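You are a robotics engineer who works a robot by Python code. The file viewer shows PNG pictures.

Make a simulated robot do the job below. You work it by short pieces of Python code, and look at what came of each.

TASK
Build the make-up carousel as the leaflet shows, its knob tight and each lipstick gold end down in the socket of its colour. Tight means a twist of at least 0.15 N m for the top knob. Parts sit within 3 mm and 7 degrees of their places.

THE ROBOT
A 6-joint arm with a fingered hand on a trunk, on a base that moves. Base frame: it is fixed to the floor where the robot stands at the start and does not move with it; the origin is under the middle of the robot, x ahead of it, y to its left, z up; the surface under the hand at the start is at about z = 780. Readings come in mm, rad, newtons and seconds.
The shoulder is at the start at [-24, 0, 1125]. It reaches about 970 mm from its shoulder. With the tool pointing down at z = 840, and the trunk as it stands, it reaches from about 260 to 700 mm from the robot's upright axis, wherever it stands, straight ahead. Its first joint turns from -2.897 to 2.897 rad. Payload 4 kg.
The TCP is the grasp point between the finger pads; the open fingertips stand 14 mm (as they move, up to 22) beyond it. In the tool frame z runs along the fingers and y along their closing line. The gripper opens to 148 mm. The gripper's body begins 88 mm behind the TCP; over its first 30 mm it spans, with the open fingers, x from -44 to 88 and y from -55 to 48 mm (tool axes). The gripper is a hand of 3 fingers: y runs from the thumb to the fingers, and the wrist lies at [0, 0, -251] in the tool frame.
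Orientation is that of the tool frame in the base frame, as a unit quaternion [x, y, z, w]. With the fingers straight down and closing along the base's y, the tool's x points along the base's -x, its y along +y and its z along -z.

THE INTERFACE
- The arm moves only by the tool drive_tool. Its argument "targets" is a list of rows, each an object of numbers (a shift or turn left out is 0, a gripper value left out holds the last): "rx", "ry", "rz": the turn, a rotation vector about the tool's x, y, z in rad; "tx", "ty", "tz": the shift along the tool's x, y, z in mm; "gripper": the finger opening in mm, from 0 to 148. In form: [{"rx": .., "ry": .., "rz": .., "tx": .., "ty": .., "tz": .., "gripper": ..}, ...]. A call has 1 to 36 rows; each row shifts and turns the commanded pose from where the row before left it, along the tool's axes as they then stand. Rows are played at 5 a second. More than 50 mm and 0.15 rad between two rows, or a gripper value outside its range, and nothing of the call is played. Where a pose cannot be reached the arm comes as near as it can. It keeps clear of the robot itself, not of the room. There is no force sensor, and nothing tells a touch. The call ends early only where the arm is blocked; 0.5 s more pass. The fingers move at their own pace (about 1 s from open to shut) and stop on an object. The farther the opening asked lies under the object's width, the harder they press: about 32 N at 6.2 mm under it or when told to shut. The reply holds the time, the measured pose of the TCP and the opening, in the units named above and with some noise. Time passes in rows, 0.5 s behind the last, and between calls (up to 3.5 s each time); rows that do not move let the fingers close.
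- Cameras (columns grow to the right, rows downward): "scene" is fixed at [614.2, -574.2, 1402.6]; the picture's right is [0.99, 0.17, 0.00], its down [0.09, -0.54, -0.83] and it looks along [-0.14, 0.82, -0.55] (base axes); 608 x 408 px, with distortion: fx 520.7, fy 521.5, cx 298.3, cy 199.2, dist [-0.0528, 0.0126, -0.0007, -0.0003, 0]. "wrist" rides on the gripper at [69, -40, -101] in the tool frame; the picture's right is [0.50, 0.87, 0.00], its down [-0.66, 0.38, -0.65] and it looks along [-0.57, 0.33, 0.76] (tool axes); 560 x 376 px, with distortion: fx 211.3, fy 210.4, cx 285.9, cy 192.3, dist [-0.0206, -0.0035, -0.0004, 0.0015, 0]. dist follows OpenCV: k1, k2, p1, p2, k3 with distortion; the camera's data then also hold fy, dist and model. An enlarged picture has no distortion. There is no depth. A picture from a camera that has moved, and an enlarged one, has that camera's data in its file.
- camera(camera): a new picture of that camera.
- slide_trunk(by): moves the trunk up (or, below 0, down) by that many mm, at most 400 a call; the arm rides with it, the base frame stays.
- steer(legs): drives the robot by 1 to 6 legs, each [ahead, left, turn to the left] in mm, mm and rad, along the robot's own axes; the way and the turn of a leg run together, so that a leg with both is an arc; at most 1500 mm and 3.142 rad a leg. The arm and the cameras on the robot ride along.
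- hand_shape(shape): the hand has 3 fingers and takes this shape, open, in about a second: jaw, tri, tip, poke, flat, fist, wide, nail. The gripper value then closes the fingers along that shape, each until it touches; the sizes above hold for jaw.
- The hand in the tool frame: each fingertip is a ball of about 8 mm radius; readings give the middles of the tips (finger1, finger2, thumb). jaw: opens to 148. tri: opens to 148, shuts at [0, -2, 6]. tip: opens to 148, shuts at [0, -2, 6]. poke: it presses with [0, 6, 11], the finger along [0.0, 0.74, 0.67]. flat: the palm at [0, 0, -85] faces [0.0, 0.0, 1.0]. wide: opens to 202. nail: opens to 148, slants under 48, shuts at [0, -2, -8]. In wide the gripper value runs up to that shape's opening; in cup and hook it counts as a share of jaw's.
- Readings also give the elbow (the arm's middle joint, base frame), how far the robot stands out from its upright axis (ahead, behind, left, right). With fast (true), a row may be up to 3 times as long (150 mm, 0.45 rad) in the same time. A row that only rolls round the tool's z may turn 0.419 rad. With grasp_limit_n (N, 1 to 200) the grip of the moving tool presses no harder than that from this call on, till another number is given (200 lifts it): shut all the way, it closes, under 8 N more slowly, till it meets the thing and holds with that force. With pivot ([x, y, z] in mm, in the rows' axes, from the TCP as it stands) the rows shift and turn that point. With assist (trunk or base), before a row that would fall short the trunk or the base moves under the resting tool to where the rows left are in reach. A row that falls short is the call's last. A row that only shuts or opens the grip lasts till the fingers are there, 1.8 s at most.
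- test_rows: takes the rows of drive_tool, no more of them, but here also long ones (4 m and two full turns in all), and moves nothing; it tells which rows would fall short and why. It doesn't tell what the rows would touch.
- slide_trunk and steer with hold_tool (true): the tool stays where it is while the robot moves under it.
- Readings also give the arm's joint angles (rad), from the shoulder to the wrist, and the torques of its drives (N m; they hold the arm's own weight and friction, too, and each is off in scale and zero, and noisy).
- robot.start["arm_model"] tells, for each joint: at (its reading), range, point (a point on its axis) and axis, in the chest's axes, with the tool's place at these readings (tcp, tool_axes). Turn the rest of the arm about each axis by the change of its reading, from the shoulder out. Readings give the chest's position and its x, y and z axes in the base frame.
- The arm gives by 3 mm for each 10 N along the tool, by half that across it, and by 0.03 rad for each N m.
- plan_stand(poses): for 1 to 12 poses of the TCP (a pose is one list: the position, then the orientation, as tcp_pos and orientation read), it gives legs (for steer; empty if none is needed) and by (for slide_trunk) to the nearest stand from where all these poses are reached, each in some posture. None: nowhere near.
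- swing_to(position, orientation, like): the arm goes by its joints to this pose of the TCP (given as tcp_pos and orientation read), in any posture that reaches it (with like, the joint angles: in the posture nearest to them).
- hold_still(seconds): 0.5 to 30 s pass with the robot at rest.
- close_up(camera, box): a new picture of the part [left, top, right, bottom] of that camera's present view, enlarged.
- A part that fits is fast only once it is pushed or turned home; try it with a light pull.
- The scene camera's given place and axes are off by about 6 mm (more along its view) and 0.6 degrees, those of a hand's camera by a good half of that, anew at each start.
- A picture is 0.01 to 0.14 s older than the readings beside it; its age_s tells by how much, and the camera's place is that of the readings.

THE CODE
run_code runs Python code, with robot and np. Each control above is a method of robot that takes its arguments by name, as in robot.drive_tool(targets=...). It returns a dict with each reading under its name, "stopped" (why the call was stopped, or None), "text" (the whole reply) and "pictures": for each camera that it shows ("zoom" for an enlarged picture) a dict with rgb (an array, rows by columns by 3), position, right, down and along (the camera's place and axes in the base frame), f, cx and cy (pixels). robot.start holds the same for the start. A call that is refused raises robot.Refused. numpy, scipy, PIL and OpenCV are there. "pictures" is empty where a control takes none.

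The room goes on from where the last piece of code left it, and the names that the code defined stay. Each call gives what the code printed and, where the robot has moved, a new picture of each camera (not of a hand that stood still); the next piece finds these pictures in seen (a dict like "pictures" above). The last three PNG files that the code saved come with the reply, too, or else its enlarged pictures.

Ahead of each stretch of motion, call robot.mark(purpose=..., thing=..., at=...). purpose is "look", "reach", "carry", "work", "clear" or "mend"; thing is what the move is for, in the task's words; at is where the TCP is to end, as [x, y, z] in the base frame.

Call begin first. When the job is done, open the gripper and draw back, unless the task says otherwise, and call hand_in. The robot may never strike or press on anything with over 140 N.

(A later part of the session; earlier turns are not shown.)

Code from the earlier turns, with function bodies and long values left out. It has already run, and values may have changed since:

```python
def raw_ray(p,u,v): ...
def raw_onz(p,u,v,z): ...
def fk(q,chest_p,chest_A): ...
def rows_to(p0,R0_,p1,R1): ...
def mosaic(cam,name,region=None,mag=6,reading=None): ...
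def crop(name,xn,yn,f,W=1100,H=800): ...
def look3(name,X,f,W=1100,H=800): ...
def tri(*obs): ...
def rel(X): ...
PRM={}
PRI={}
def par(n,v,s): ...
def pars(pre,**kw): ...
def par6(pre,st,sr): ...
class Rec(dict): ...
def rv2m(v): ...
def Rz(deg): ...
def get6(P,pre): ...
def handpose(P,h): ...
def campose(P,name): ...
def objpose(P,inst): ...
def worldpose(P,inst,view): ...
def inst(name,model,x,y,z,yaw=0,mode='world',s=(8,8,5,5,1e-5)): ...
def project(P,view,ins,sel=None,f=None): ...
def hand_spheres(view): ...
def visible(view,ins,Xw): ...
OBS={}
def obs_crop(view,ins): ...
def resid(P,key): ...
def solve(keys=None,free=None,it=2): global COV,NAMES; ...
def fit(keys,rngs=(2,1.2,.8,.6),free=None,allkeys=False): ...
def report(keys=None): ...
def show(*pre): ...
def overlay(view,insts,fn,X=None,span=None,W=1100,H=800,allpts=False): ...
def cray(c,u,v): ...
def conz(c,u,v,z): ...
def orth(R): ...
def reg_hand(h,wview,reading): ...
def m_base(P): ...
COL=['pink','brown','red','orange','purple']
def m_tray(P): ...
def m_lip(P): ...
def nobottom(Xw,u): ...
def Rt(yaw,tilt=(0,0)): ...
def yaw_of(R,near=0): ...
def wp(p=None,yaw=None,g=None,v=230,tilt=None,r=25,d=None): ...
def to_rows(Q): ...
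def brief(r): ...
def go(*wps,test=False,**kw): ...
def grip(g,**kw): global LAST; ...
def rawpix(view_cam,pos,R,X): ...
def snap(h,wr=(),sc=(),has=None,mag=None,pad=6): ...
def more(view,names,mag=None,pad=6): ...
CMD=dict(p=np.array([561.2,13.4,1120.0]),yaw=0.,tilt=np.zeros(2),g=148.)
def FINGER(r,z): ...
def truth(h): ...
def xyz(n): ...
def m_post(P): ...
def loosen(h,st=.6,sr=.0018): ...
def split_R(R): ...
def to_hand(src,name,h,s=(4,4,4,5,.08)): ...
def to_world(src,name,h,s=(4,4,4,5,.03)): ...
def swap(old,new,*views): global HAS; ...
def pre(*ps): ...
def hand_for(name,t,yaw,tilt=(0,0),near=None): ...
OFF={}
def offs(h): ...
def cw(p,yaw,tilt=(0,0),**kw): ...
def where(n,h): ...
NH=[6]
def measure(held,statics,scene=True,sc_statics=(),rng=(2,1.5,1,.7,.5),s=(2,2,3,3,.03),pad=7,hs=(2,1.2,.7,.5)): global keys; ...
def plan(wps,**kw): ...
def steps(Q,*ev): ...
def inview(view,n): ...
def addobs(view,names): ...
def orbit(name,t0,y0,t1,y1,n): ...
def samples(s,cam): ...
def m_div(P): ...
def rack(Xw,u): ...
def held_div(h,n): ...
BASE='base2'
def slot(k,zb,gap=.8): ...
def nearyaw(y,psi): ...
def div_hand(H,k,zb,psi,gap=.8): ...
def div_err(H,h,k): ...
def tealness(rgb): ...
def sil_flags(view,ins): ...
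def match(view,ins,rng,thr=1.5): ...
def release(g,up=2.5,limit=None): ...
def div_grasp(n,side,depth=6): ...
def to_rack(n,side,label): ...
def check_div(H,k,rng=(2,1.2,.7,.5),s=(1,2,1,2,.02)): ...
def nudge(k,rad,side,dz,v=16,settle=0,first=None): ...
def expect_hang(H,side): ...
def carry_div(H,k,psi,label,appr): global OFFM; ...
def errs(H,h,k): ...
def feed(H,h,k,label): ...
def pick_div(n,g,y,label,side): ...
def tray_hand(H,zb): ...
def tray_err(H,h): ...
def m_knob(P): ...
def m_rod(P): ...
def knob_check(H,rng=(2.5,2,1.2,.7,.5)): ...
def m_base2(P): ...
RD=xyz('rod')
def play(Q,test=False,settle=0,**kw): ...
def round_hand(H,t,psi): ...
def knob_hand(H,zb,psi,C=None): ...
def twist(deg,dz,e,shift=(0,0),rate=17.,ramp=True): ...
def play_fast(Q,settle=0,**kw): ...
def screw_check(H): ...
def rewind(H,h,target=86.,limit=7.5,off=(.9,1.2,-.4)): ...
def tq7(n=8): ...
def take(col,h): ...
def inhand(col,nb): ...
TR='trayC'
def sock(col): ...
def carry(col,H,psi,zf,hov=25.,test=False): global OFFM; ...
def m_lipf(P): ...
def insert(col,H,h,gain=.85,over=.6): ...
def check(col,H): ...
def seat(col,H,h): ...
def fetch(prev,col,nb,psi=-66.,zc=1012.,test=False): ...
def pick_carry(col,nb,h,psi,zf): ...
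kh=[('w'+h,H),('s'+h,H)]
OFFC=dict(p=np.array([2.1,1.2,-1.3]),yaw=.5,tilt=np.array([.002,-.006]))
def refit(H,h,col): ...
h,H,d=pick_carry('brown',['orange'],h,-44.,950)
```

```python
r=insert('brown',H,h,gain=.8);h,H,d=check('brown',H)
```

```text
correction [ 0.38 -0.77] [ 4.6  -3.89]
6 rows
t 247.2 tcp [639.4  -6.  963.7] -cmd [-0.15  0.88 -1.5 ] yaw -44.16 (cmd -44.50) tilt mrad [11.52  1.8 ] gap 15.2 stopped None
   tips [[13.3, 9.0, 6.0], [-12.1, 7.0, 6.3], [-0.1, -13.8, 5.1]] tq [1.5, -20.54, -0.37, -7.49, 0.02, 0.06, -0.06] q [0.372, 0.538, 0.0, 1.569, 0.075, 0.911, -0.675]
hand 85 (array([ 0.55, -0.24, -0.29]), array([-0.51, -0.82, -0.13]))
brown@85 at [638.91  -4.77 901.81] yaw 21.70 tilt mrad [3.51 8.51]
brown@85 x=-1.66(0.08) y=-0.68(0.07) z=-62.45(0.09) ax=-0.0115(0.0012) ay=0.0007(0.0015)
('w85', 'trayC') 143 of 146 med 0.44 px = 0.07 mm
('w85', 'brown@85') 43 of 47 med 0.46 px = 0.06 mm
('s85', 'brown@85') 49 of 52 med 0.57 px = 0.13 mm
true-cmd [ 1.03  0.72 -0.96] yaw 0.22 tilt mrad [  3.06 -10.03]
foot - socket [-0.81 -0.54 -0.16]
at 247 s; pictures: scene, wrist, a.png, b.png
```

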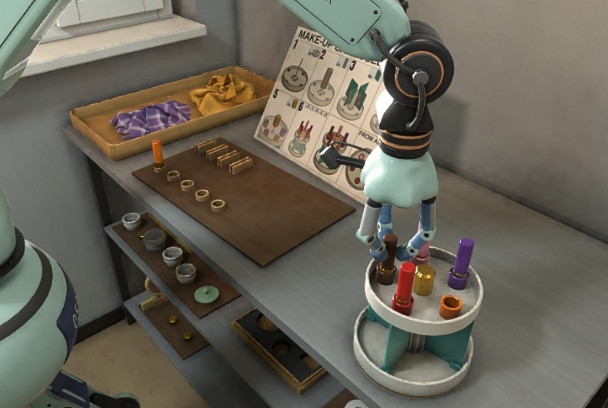

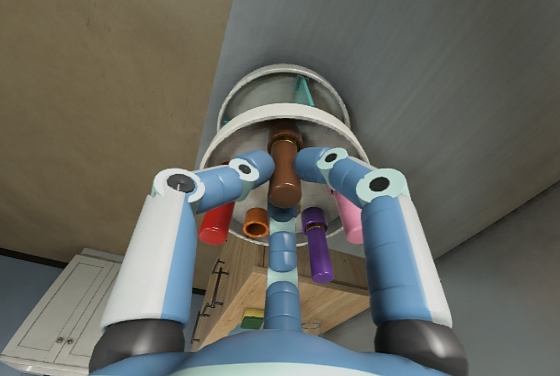

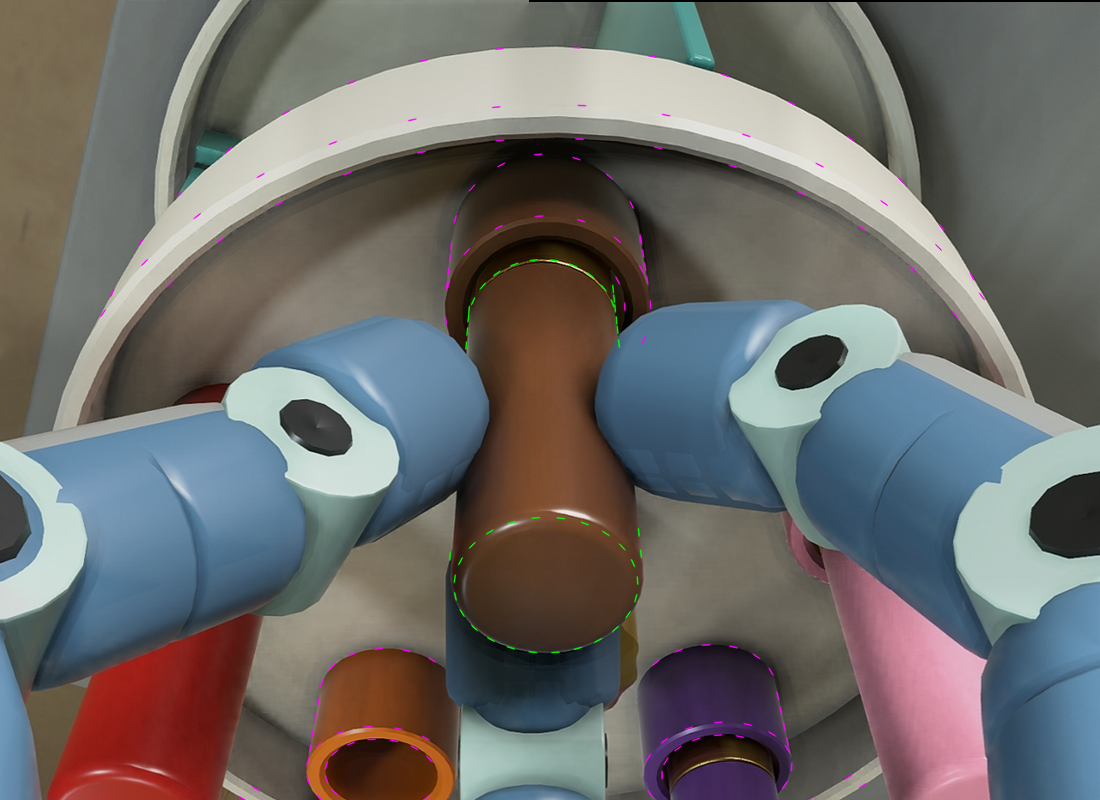

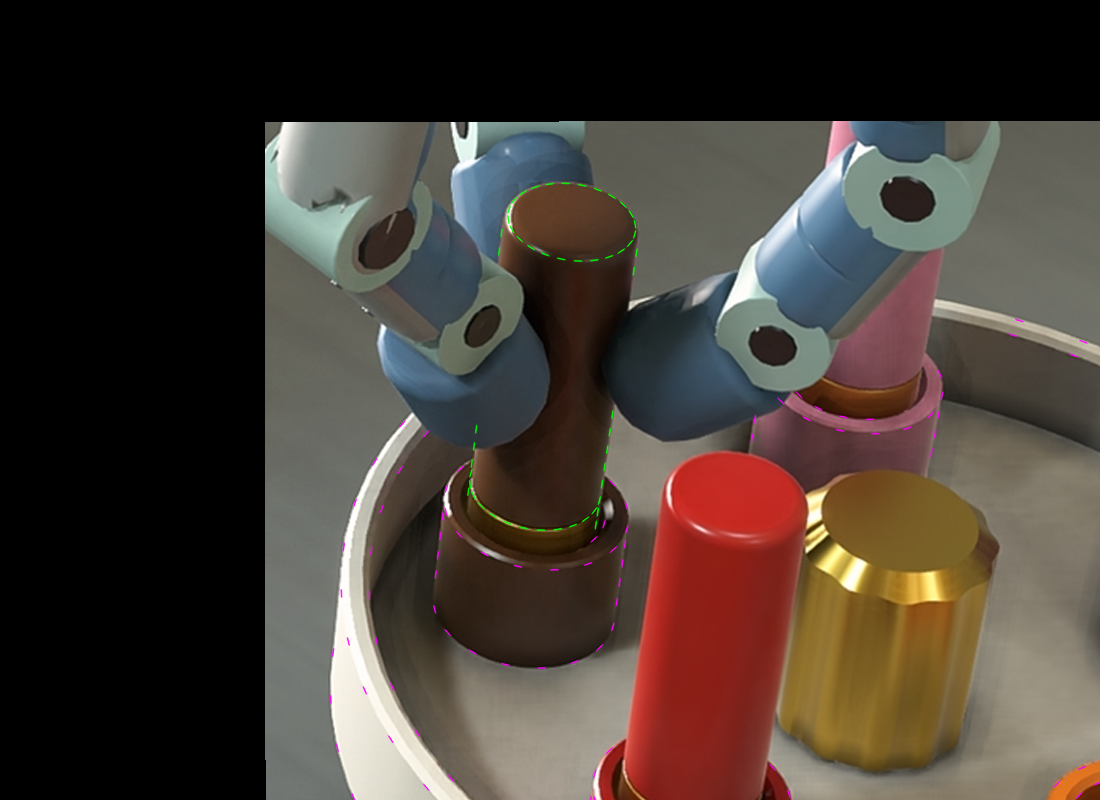

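```python
OFFM=dict(p=np.array([-.7,-1.6,-4.2]),yaw=.55,tilt=np.array([.004,-.008]))
seat('brown',H,h)
fetch('brown','orange',[],zc=1012.,test=True)
h=fetch('brown','orange',[],zc=1012.)
```

```text
[[ 639.5   -6.9  965.2  -44.5]
 [ 639.5   -6.9  976.1  -44.5]
 [ 638.6   -6.1 1004.2  -44.5]
 [ 616.7   11.7 1012.   -45.6]
 [ 582.1   39.9 1012.   -47.2]
 [ 546.6   68.8 1010.6  -48.8]
 [ 511.4   97.5 1005.4  -50.4]
 [ 476.6  126.1  997.3  -51.8]
 [ 441.8  154.6  989.1  -53.2]
 [ 407.   183.1  980.8  -54.7]
 [ 372.1  211.6  972.6  -56.1]
 [ 337.3  240.1  964.4  -57.6]
 [ 302.5  268.7  956.1  -59. ]
 [ 267.7  297.2  947.9  -60.5]
 [ 232.9  325.7  939.7  -61.9]
 [ 198.1  354.2  931.4  -63.4]
 [ 163.3  382.7  923.2  -64.8]
 [ 131.6  408.6  913.3  -66.1]
 [ 121.1  417.3  888.   -66.5]
 [ 121.   417.3  866.1  -66.6]
 [ 121.   417.3  855.2  -66.6]]
20 rows ok
[[ 639.5   -6.9  965.2  -44.5]
 [ 639.5   -6.9  976.1  -44.5]
 [ 638.6   -6.1 1004.2  -44.5]
 [ 616.7   11.7 1012.   -45.6]
 [ 582.1   39.9 1012.   -47.2]
 [ 546.6   68.8 1010.6  -48.8]
 [ 511.4   97.5 1005.4  -50.4]
 [ 476.6  126.1  997.3  -51.8]
 [ 441.8  154.6  989.1  -53.2]
 [ 407.   183.1  980.8  -54.7]
 [ 372.1  211.6  972.6  -56.1]
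 [ 337.3  240.1  964.4  -57.6]
 [ 302.5  268.7  956.1  -59. ]
 [ 267.7  297.2  947.9  -60.5]
 [ 232.9  325.7  939.7  -61.9]
 [ 198.1  354.2  931.4  -63.4]
 [ 163.3  382.7  923.2  -64.8]
 [ 131.6  408.6  913.3  -66.1]
 [ 121.1  417.3  888.   -66.5]
 [ 121.   417.3  866.1  -66.6]
 [ 121.   417.3  855.2  -66.6]]
1 rows
t 248.3 tcp [639.1  -6.3 963.5] -cmd [-0.45  0.58 -1.7 ] yaw -44.16 (cmd -44.50) tilt mrad [9.67 2.55] gap 39.7 stopped None
   tips [[23.8, 13.6, 5.1], [-23.9, 13.5, 6.2], [-0.1, -26.9, 4.8]] tq [1.73, -22.77, -0.36, -7.84, 0.06, 0.04, -0.11] q [0.372, 0.539, 0.0, 1.571, 0.075, 0.911, -0.675]
tip radii [27.41 27.45 26.9 ]
20 rows
t 252.8 tcp [120.3 415.8 854.4] -cmd [-0.72 -1.52 -0.8 ] yaw -66.01 (cmd -66.55) tilt mrad [2.18 3.35] gap 39.7 stopped None
   tips [[23.8, 13.6, 5.1], [-23.9, 13.5, 6.2], [-0.1, -26.9, 4.8]] tq [-1.21, -23.05, -0.35, -6.41, 0.09, -0.06, -0.02] q [-0.979, 0.712, 0.0, 1.735, -0.182, 0.63, 1.241]
hand 86 (array([ 0.01, -0.36, -0.98]), array([-2.19,  1.03, -0.14]))
('w86', 'orange') 64 of 64 med 0.41 px = 0.05 mm
true-cmd [-0.76 -1.08 -1.52] yaw 0.53 tilt mrad [ 2.58 -5.32]
(array([120.26, 416.24, 853.68]), np.float64(-66.02249683793342), array([-0.,  0.]))
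('s86', 'brownS') 67 of 68 med 0.43 px = 0.10 mm
brownS x=639.06(0.12) y=-4.35(0.68) z=902.11(0.62) ax=0.0146(0.0051) ay=0.0073(0.0023)
in socket [-0.66 -0.11  0.14]
at 253 s; pictures: scene, wrist, b.png, a.png
```

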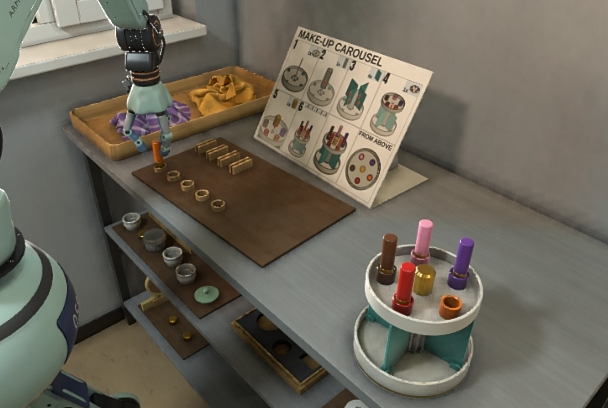

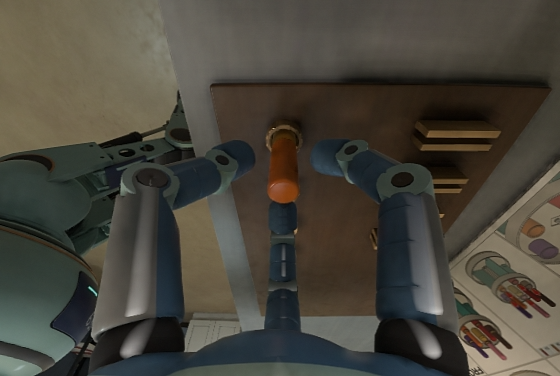

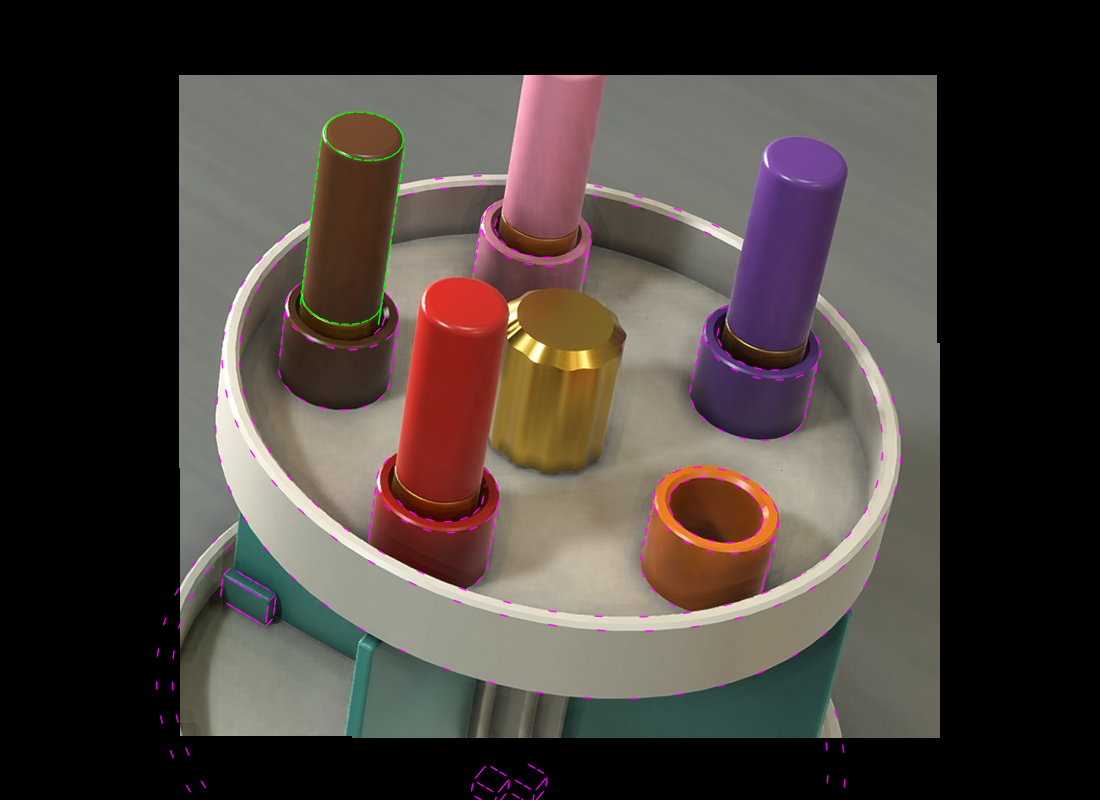

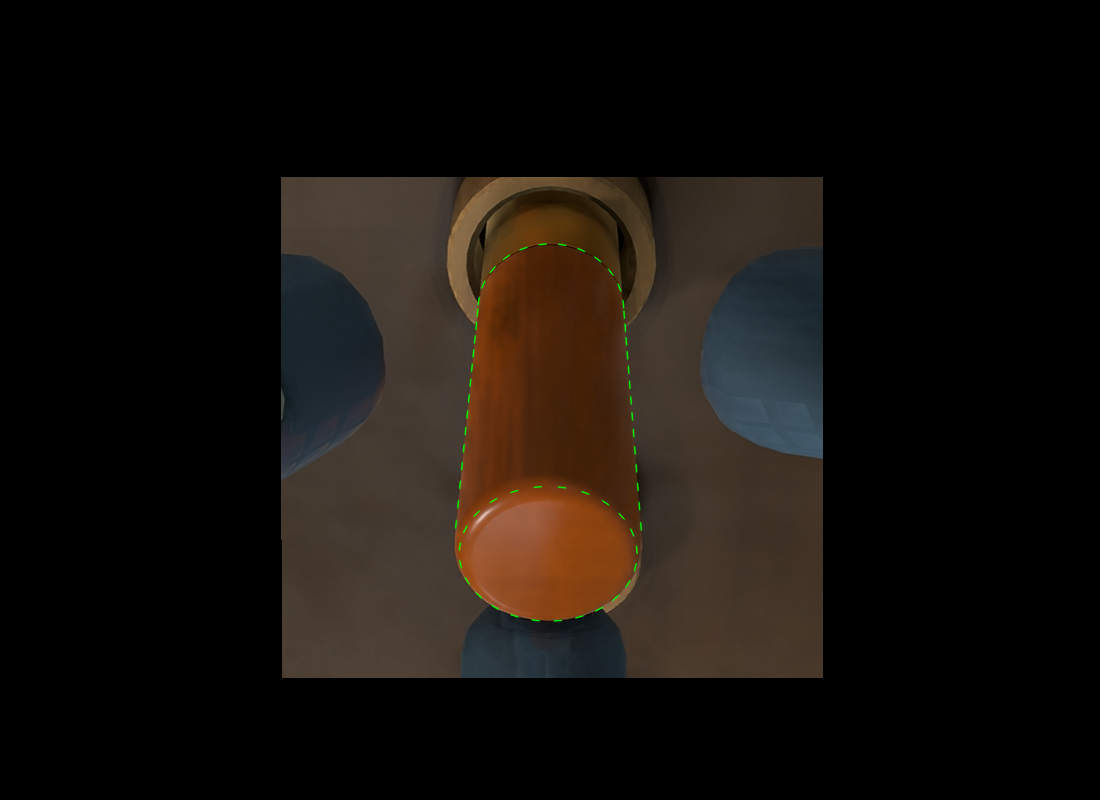

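```python
def carry(col,H,psi,zf,hov=25.,test=False):
    global OFFM
    OFFM={k:np.copy(v) for k,v in OFF.items()};p0=CMD['p'].copy()
    OFF.update({k:np.copy(v) for k,v in OFFC.items()});S=sock(col)
    p,y,tl=round_hand(H,S+[0,0,hov],psi);top=p+[0,0,zf-S[2]-hov]
    u=(top-p0)[:2];u=u/np.linalg.norm(u);mid=top-np.r_[u*200,0]
    Q=plan([wp(p0+[0,0,48],CMD['yaw'],v=120,r=18),cw(mid,y,tl,r=60),cw(top,y,tl,v=200,r=22),cw(p,y,tl,v=110)])
    print(np.round(Q[:,:4],1))
    if test: return play(Q,test=True)
    robot.mark(purpose='carry',thing=col+' lipstick',at=(p-[0,0,hov]).tolist());return play(Q,settle=1)
h,H,d=pick_carry('orange',[],h,-140.,997);refit(H,h,'orange')
```

```text
off centre [ 0.06 -0.52  0.  ]
2 rows
t 254.3 tcp [119.8 415.7 854.2] -cmd [-1.22 -1.62 -1.  ] yaw -66.01 (cmd -66.55) tilt mrad [2.18 3.35] gap 15.2 stopped None
   tips [[14.4, 8.0, 5.6], [-12.7, 7.4, 4.8], [0.5, -13.5, 4.7]] tq [-0.69, -22.85, -0.26, -6.63, 0.09, 0.02, -0.1] q [-0.979, 0.712, 0.0, 1.735, -0.182, 0.628, 1.243]
hand 87 (array([ 0.03, -0.32, -0.99]), array([-2.  ,  0.95,  0.21]))
('w87', 'orange@87') 39 of 42 med 0.51 px = 0.06 mm
('s87', 'orange@87') 41 of 43 med 1.15 px = 0.44 mm
orange@87 x=-0.88(0.09) y=0.09(0.07) z=-67.44(0.10) ax=-0.0101(0.0013) ay=0.0036(0.0017)
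orange@87 at [119.24 416.4  786.27] yaw 0.00 tilt mrad [-0.69 14.98]
true-cmd [-1.2  -1.78 -1.49] yaw 0.55 tilt mrad [ 4.18 -3.69]
[[ 121.   417.3  855.2  -66.6]
 [ 121.   417.3  865.9  -66.6]
 [ 121.2  417.1  889.6  -66.6]
 [ 137.8  404.   909.4  -69.4]
 [ 169.8  378.5  921.1  -74.7]
 [ 203.9  351.4  933.6  -80.4]
 [ 238.   324.3  946.2  -86.1]
 [ 272.1  297.2  958.7  -91.8]
 [ 306.2  270.1  971.2  -97.5]
 [ 340.2  243.   983.7 -103.2]
 [ 374.3  215.9  996.3 -108.9]
 [ 408.4  188.8 1008.8 -114.6]
 [ 442.5  161.7 1021.3 -120.3]
 [ 476.6  134.6 1033.9 -126. ]
 [ 510.7  107.5 1046.4 -131.7]
 [ 544.6   80.6 1057.4 -136.7]
 [ 577.5   54.5 1063.7 -139.6]
 [ 609.2   29.5 1065.7 -140.5]
 [ 640.2    5.1 1065.7 -140.5]
 [ 671.1  -19.3 1065.7 -140.5]
 [ 701.9  -43.6 1065.7 -140.5]
 [ 720.   -57.9 1050.  -140.5]
 [ 720.4  -58.2 1028.  -140.5]
 [ 720.4  -58.2 1006.3 -140.5]
 [ 720.4  -58.2  995.6 -140.5]]
25 rows
t 259.5 tcp [721.8 -56.4 994.3] -cmd [ 1.36  1.78 -1.33] yaw -139.87 (cmd -140.50) tilt mrad [-3.76 -1.37] gap 15.5 stopped None
   tips [[14.4, 8.0, 5.6], [-12.1, 7.2, 6.1], [0.5, -13.5, 4.7]] tq [2.0, -26.51, -0.43, -8.81, 0.15, -0.04, -0.12] q [0.469, 0.703, 0.0, 1.171, 0.059, 1.148, 0.918]
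hand 88 (array([-0.6 , -0.48, -0.42]), array([-2.41,  1.7 ,  1.5 ]))
orange@88 at [722.9  -56.72 927.14] yaw -73.91 tilt mrad [-13.46  14.69]
orange@88 x=-0.53(0.06) y=0.25(0.04) z=-66.71(0.10) ax=-0.0040(0.0010) ay=-0.0155(0.0014)
('w88', 'trayC') 169 of 192 med 0.49 px = 0.07 mm
('w88', 'orange@88') 66 of 69 med 0.32 px = 0.04 mm
('s88', 'orange@88') 55 of 59 med 0.36 px = 0.08 mm
true-cmd [ 1.92  1.75 -1.78] yaw 0.59 tilt mrad [-0.5  -4.22]
foot - socket [-0.6   0.39 25.24]
('w88', 'orange@88') 67 of 69 med 0.47 px = 0.06 mm
('s88', 'orange@88') 55 of 58 med 0.37 px = 0.08 mm
orange@88 x=-0.52(0.05) y=0.25(0.04) z=-66.71(0.06) ax=-0.0036(0.0010) ay=-0.0151(0.0013)
orange@88 at [722.9  -56.72 927.14] yaw -73.91 tilt mrad [-13.52  14.16]
foot - socket [-0.6   0.38 25.25]
at 260 s; pictures: scene, wrist, a.png, b.png
```

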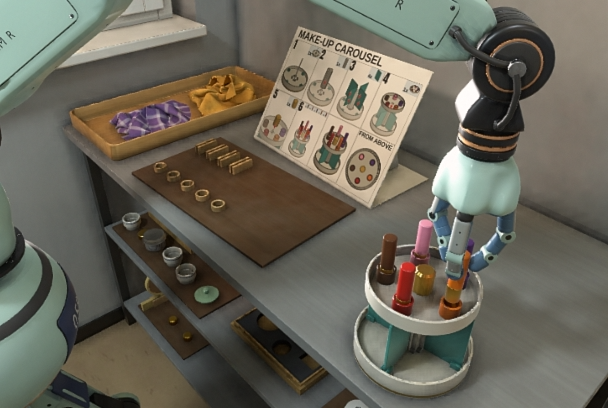

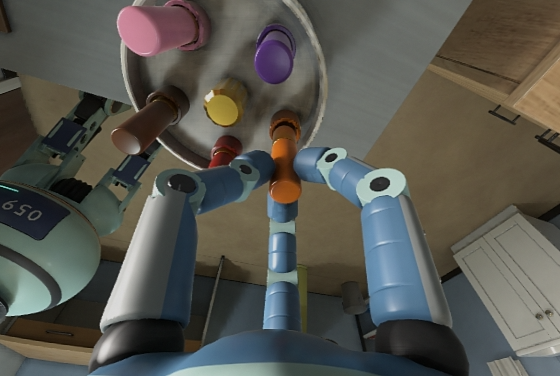

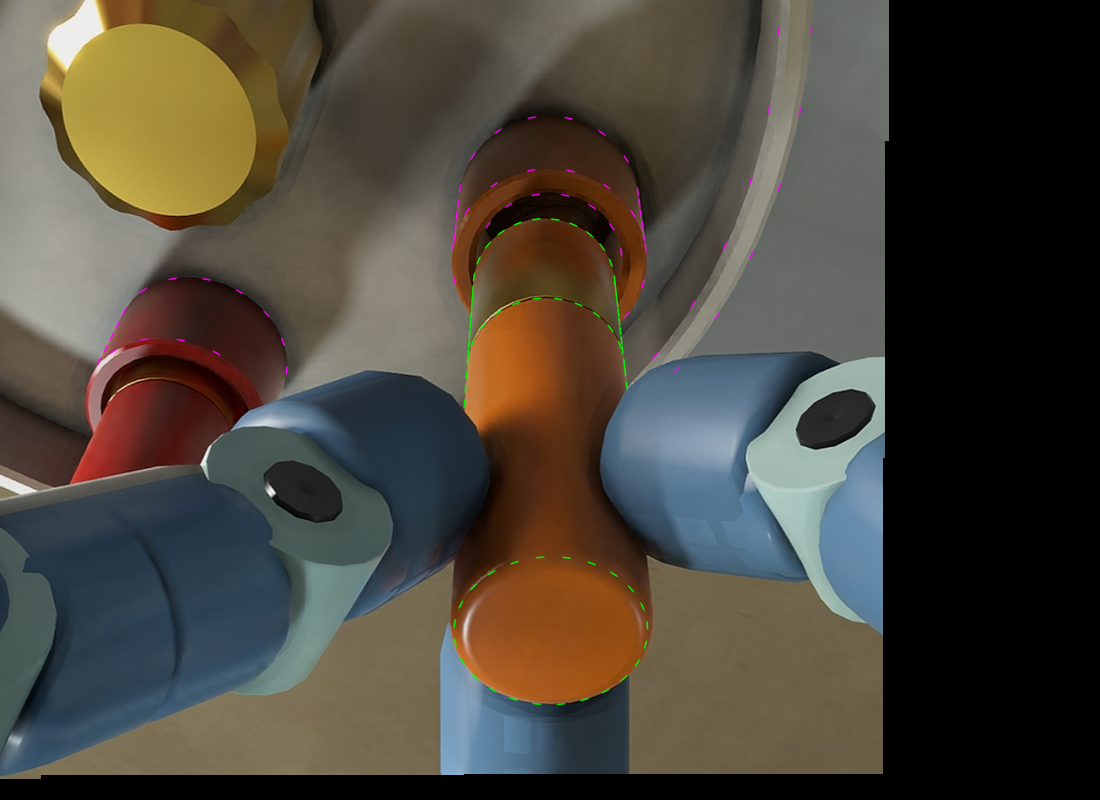

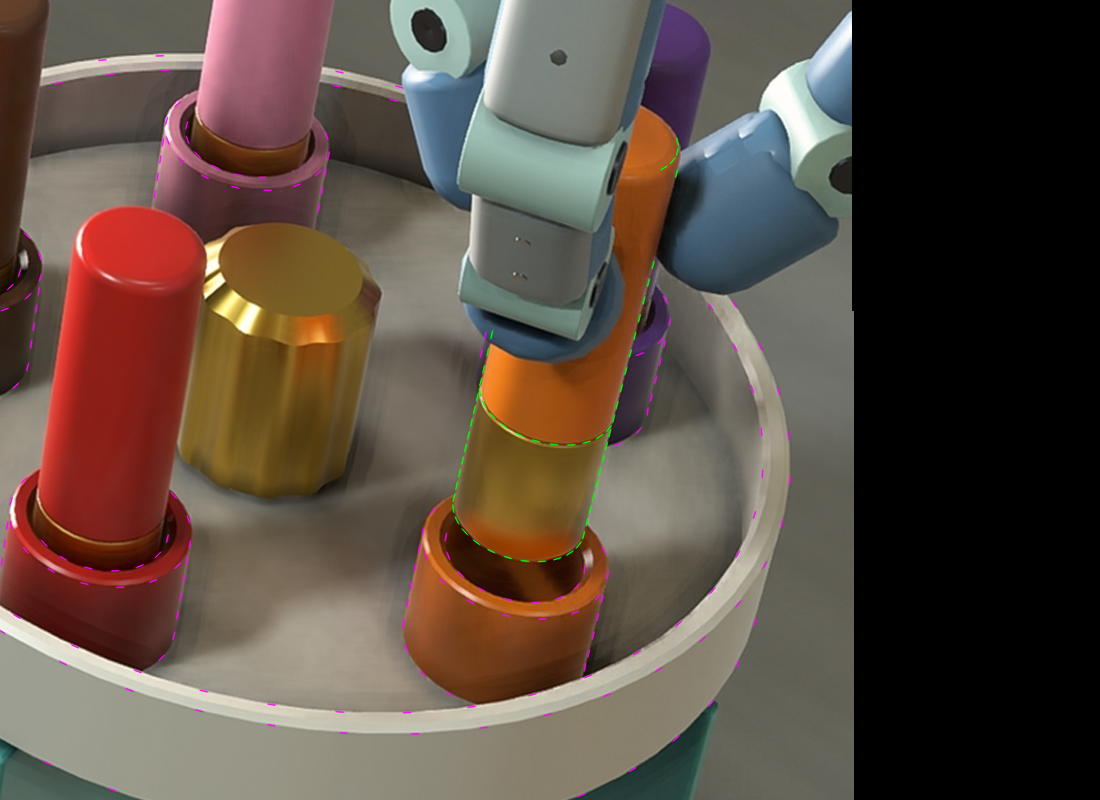

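```python
r=insert('orange',H,h,gain=.8);h,H,d=check('orange',H)
```

```text
correction [-0.28 -1.02] [ 10.82 -11.33]
6 rows
t 261.0 tcp [721.3 -57.2 968.8] -cmd [ 1.14  2.01 -0.99] yaw -139.76 (cmd -140.50) tilt mrad [11.64 -8.52] gap 16.0 stopped None
   tips [[14.4, 8.0, 5.6], [-12.4, 7.2, 4.8], [0.5, -13.5, 4.7]] tq [1.83, -25.63, -0.42, -8.33, 0.09, -0.05, -0.1] q [0.476, 0.721, 0.0, 1.218, 0.08, 1.075, 0.899]
hand 89 (array([-1.68, -0.83,  0.46]), array([-1.34, -1.45,  0.47]))
orange@89 at [722.82 -57.41 902.47] yaw -73.78 tilt mrad [19.98  4.36]
orange@89 x=-0.36(0.09) y=0.17(0.08) z=-67.89(0.13) ax=-0.0153(0.0018) ay=-0.0041(0.0020)
('w89', 'trayC') 119 of 170 med 1.00 px = 0.13 mm
('w89', 'orange@89') 45 of 46 med 0.65 px = 0.08 mm
('s89', 'orange@89') 31 of 34 med 0.73 px = 0.15 mm
true-cmd [1.7  0.96 0.56] yaw 0.71 tilt mrad [ 6.14 -1.79]
foot - socket [-0.67 -0.31  0.57]
at 261 s; pictures: scene, wrist, a.png, b.png
```

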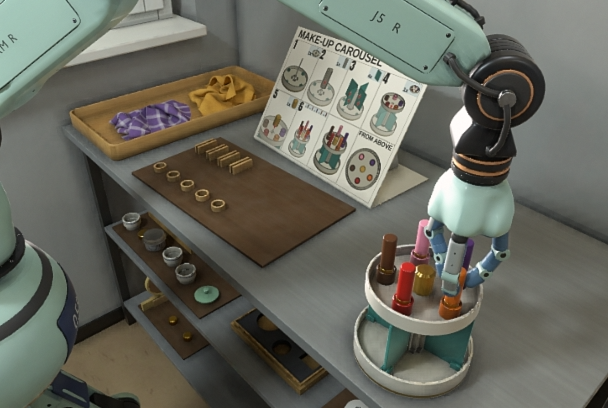

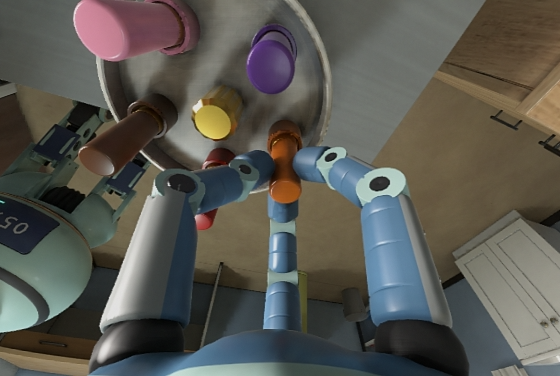

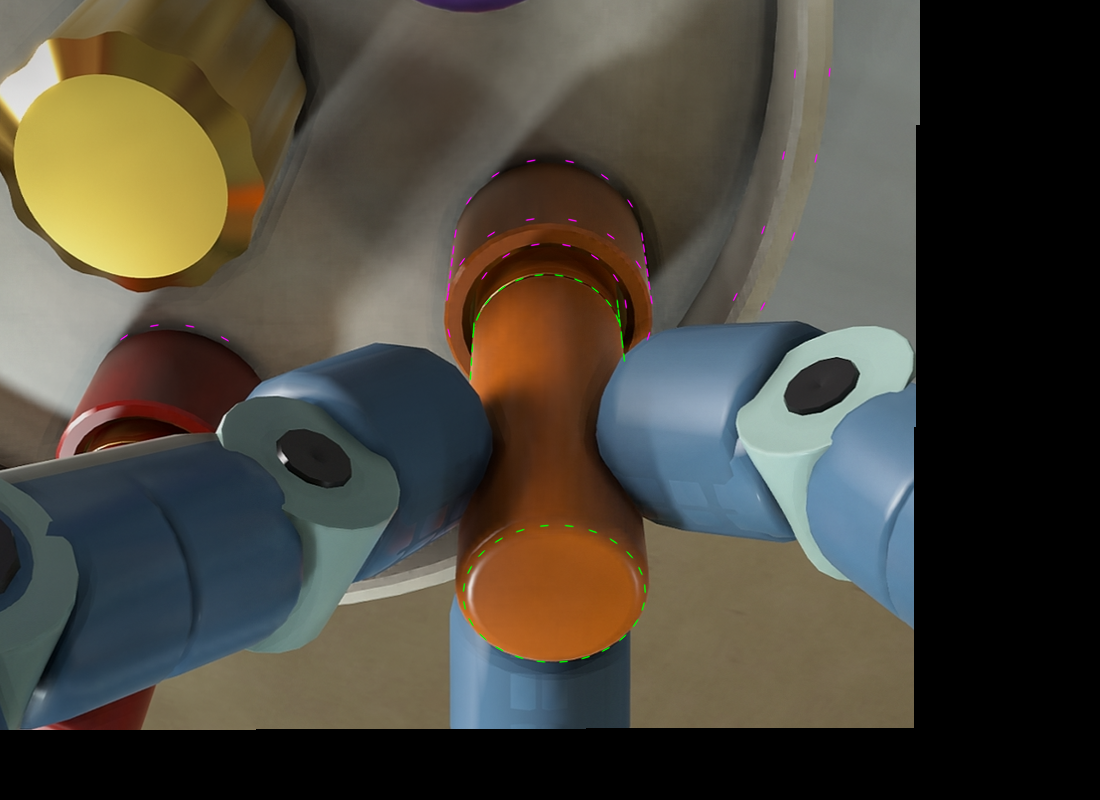

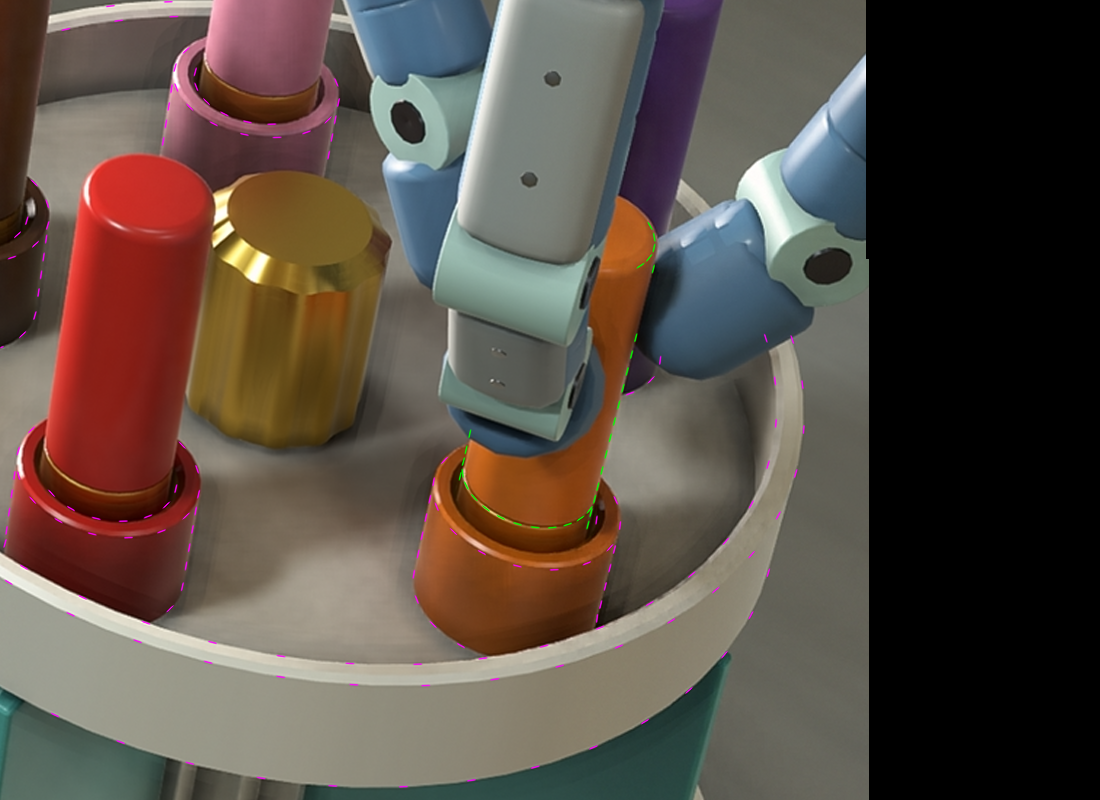

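```python
seat('orange',H,h)
p0=CMD['p'].copy();end=np.array([630.,20.,1100.])
robot.mark(purpose='clear',thing='orange lipstick',at=end.tolist())
q0=np.r_[CMD['p'],CMD['yaw'],CMD['tilt'],CMD['g']];q1=q0.copy();q1[6]=39
r=play(np.array([q0,q1]));rad=np.array([np.hypot(t[0],t[1]) for t in r['fingertips']]);print('tip radii',rad);assert rad.min()>24
Q=plan([wp(p0+[0,0,65],CMD['yaw'],v=150,r=20),cw(end,-140.,v=200)]);Q[:,6]=39;Q[4:,6]=90;print(np.round(Q,1))
r=play(Q,settle=1)
LS=[c+'S' for c in COL]
NH[0]+=1;h=str(NH[0]);snap(h,wr=[TR,'knobF']+LS,sc=[TR,'knobF',BASE]+LS);loosen(h)
ks=addobs('w'+h,[TR]);fit(ks,(2,1.2,.7,.5),free=pre('h_'+h))
kl=addobs('w'+h,LS+['knobF'])+addobs('s'+h,LS+['knobF']);fit(kl,(2,1.2,.7,.5),free=pre(*LS,'knobF'));report(ks+kl)
for c in COL: print(c,xyz(c+'S')-sock(c),'tilt deg %.2f'%np.degrees(np.hypot(PRM[c+'S.ax'],PRM[c+'S.ay'])))
print('knob',xyz('knobF')-np.r_[RD[:2],PRM[TR+'.z']])
overlay('s'+h,[TR,'knobF',BASE,'e1','e2','e3','e4']+LS,'b.png',X=RD+[0,0,-25],span=330);overlay('w'+h,[TR,'knobF']+LS,'a.png',X=RD+[0,0,20],span=240)
from PIL import Image
z=robot.close_up(camera='scene',box=[245,20,445,215]);Image.fromarray(z['pictures']['zoom']['rgb']).resize((1000,int(1000*z['pictures']['zoom']['rgb'].shape[0]/z['pictures']['zoom']['rgb'].shape[1]))).save('c.png')
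```

```text
1 rows
t 262.1 tcp [721.4 -57.2 968.9] -cmd [ 1.24  2.01 -0.89] yaw -139.76 (cmd -140.50) tilt mrad [ 10.45 -11.08] gap 39.2 stopped None
   tips [[23.8, 14.1, 6.1], [-22.6, 13.8, 5.6], [-0.3, -27.0, 6.0]] tq [2.27, -25.74, -0.4, -8.82, 0.13, -0.01, -0.06] q [0.476, 0.721, 0.0, 1.218, 0.08, 1.075, 0.899]
tip radii [27.66 26.48 27.  ]
[[ 720.2  -59.2  969.8 -140.5    0.    -0.    39. ]
 [ 720.2  -59.2  978.5 -140.5    0.    -0.    39. ]
 [ 720.2  -59.2 1002.9 -140.5    0.    -0.    39. ]
 [ 717.6  -57.1 1030.1 -140.5    0.    -0.    39. ]
 [ 699.7  -41.8 1049.2 -140.5    0.    -0.    90. ]
 [ 675.7  -21.4 1066.  -140.6   -0.    -0.    90. ]
 [ 651.8   -1.  1082.9 -140.7   -0.    -0.    90. ]
 [ 634.2   14.  1095.3 -140.7   -0.     0.    90. ]
 [ 628.3   19.  1099.4 -140.7   -0.     0.    90. ]]
9 rows
t 264.3 tcp [ 627.6   19.5 1098.3] -cmd [-0.7   0.46 -1.14] yaw -140.12 (cmd -140.71) tilt mrad [-4.28 -5.81] gap 88.8 stopped None
   tips [[46.5, 26.0, 5.2], [-45.5, 26.0, 6.3], [0.3, -53.5, 6.3]] tq [1.99, -20.78, -0.4, -9.04, 0.21, 0.03, -0.16] q [0.323, 0.37, 0.0, 1.436, 0.04, 1.204, 1.082]
hand 90 (array([-0.6 ,  0.55, -0.37]), array([-0.51,  1.  , -0.96]))
('w90', 'trayC') 226 of 232 med 0.27 px = 0.06 mm
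('w90', 'pinkS') 66 of 70 med 0.39 px = 0.07 mm
('w90', 'brownS') 63 of 69 med 0.28 px = 0.06 mm
('w90', 'redS') 65 of 68 med 0.19 px = 0.05 mm
('w90', 'orangeS') 0 of 0 med nan px = nan mm
('w90', 'purpleS') 69 of 70 med 0.54 px = 0.11 mm
('w90', 'knobF') 64 of 64 med 0.30 px = 0.06 mm
('s90', 'pinkS') 64 of 68 med 0.19 px = 0.05 mm
('s90', 'brownS') 68 of 68 med 0.51 px = 0.12 mm
('s90', 'redS') 66 of 68 med 0.55 px = 0.12 mm
('s90', 'orangeS') 64 of 67 med 0.30 px = 0.06 mm
('s90', 'purpleS') 49 of 50 med 0.40 px = 0.09 mm
('s90', 'knobF') 48 of 52 med 0.23 px = 0.05 mm
pink [0.47 0.66 0.28] tilt deg 0.31
brown [-0.34 -0.15 -0.07] tilt deg 0.58
red [-0.45  0.82 -0.15] tilt deg 0.59
orange [-0.43 -0.69  0.63] tilt deg 0.53
purple [0.37 0.84 0.17] tilt deg 0.38
knob [0.13 0.05 0.13]
at 264 s; pictures: scene, wrist, b.png, a.png, c.png
```

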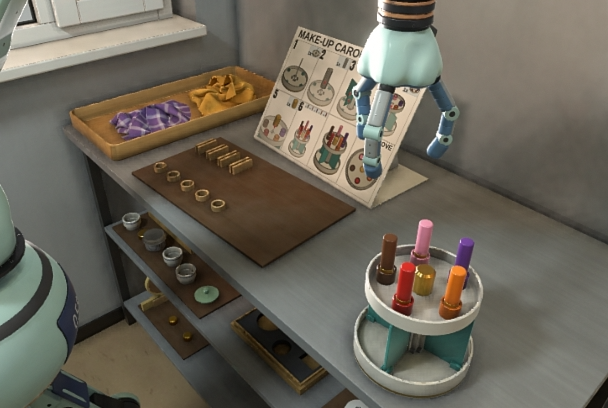

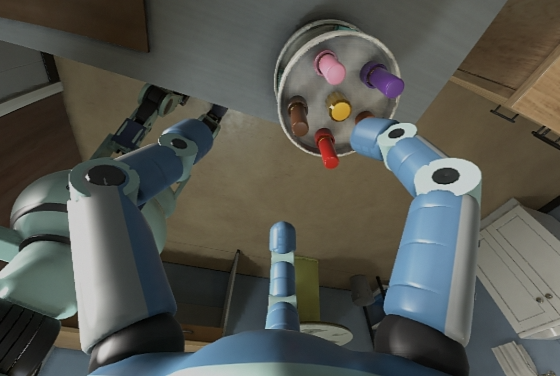

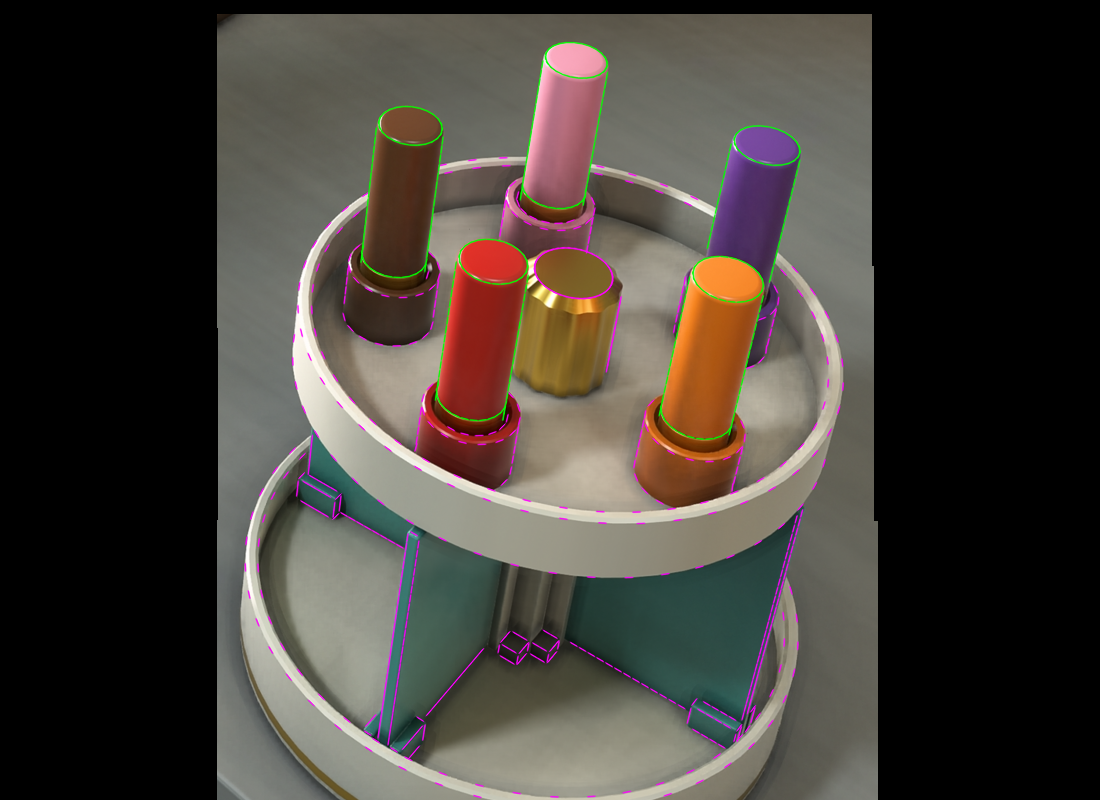

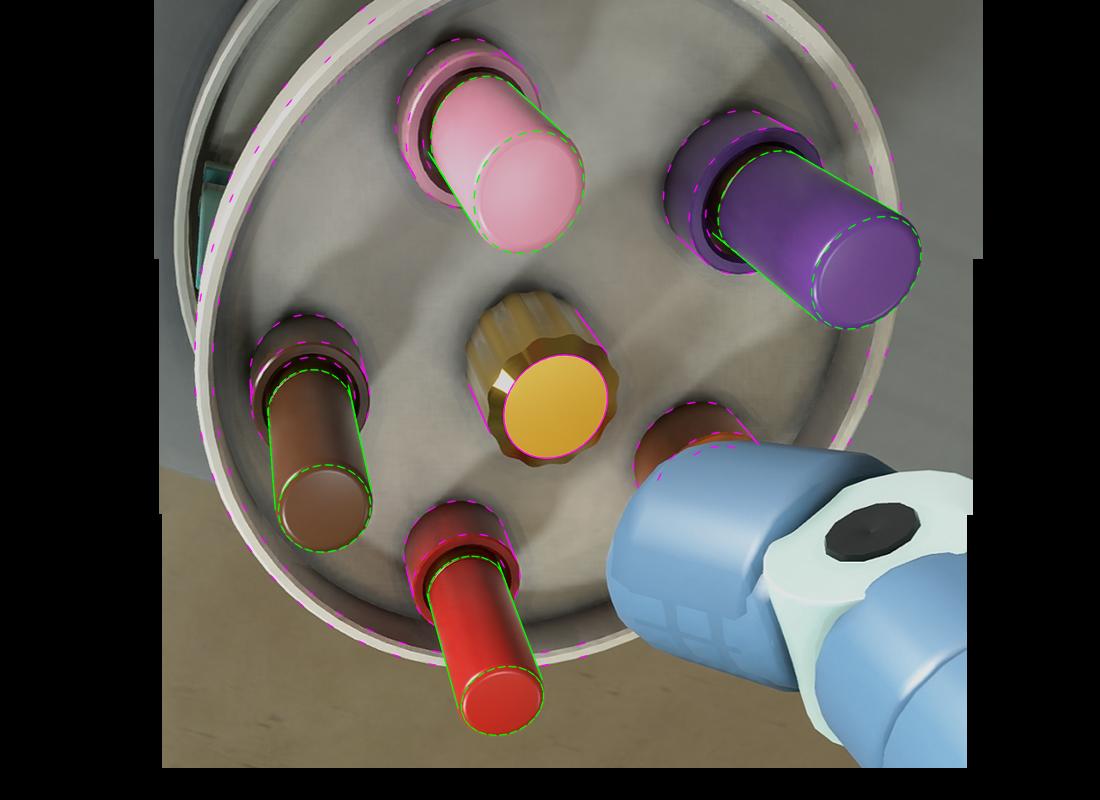

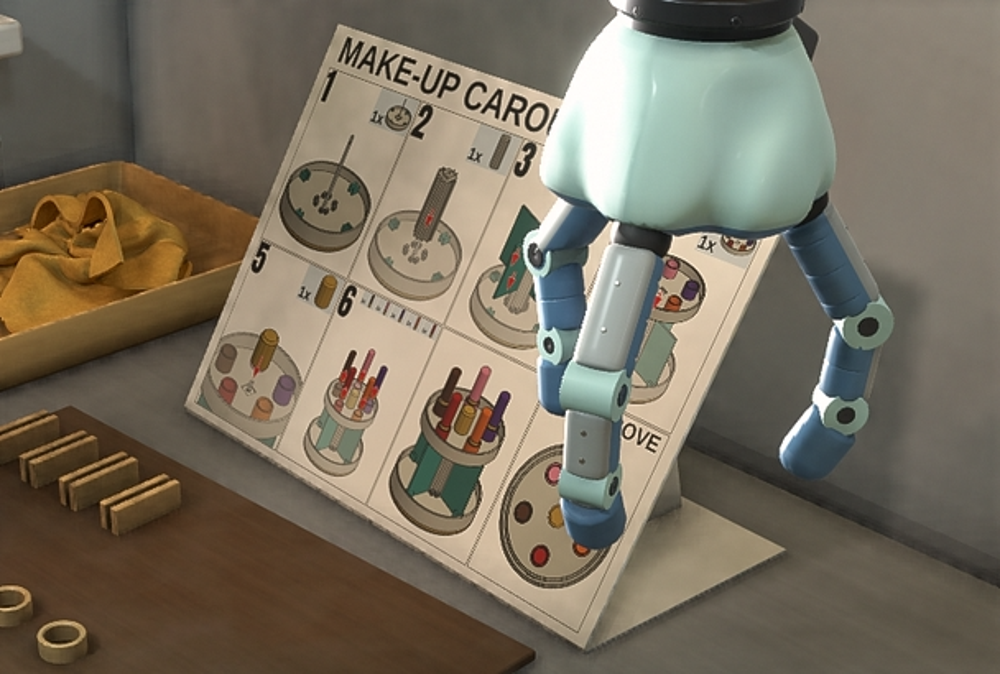

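```python
a=robot.start['pictures']['scene']['rgb'];b=robot.camera(camera='scene')['pictures']['scene']['rgb']
Image.fromarray(np.vstack([a,b])).resize((912,1224)).save('a.png')
```

```text
at 264 s; pictures: a.png
```

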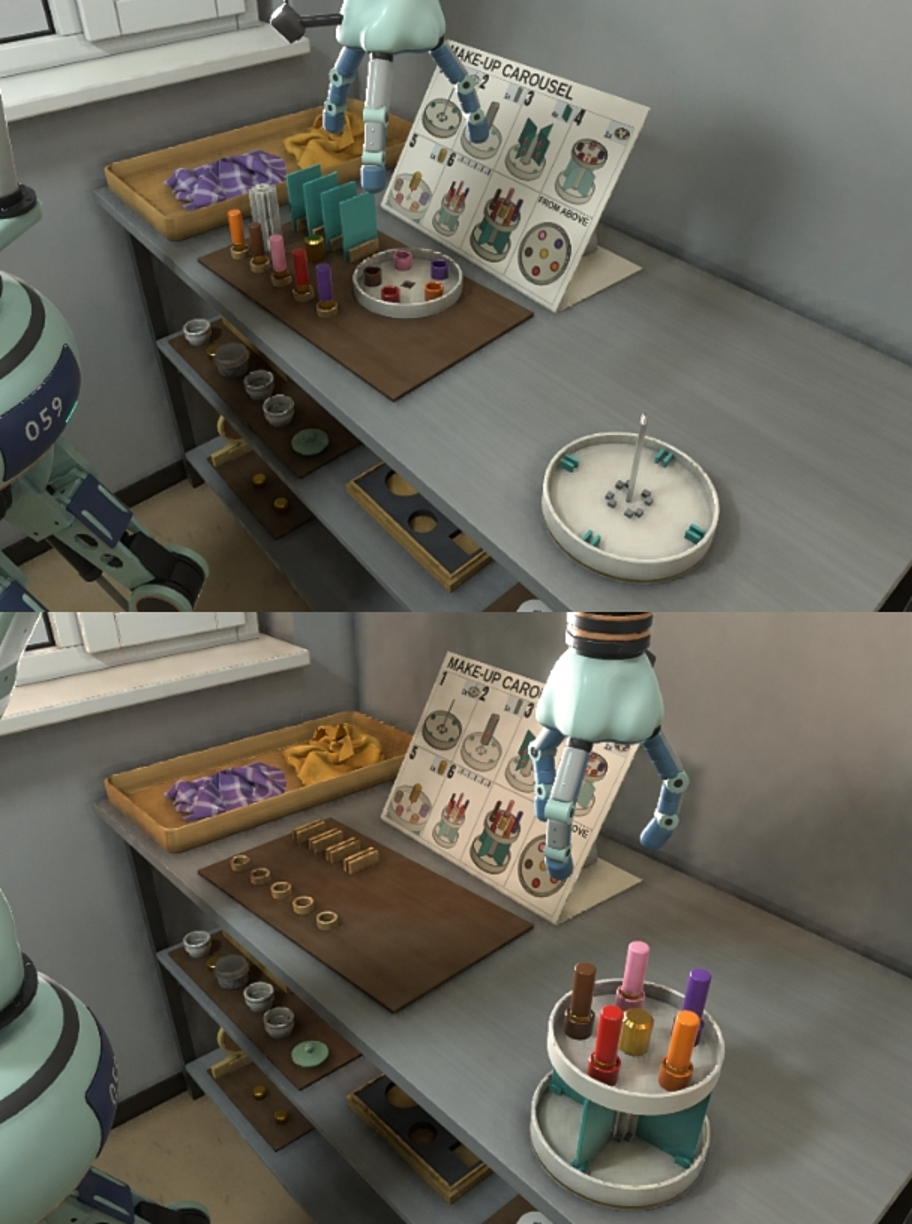

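Request:
hand_in()

```text
Handed in.
```

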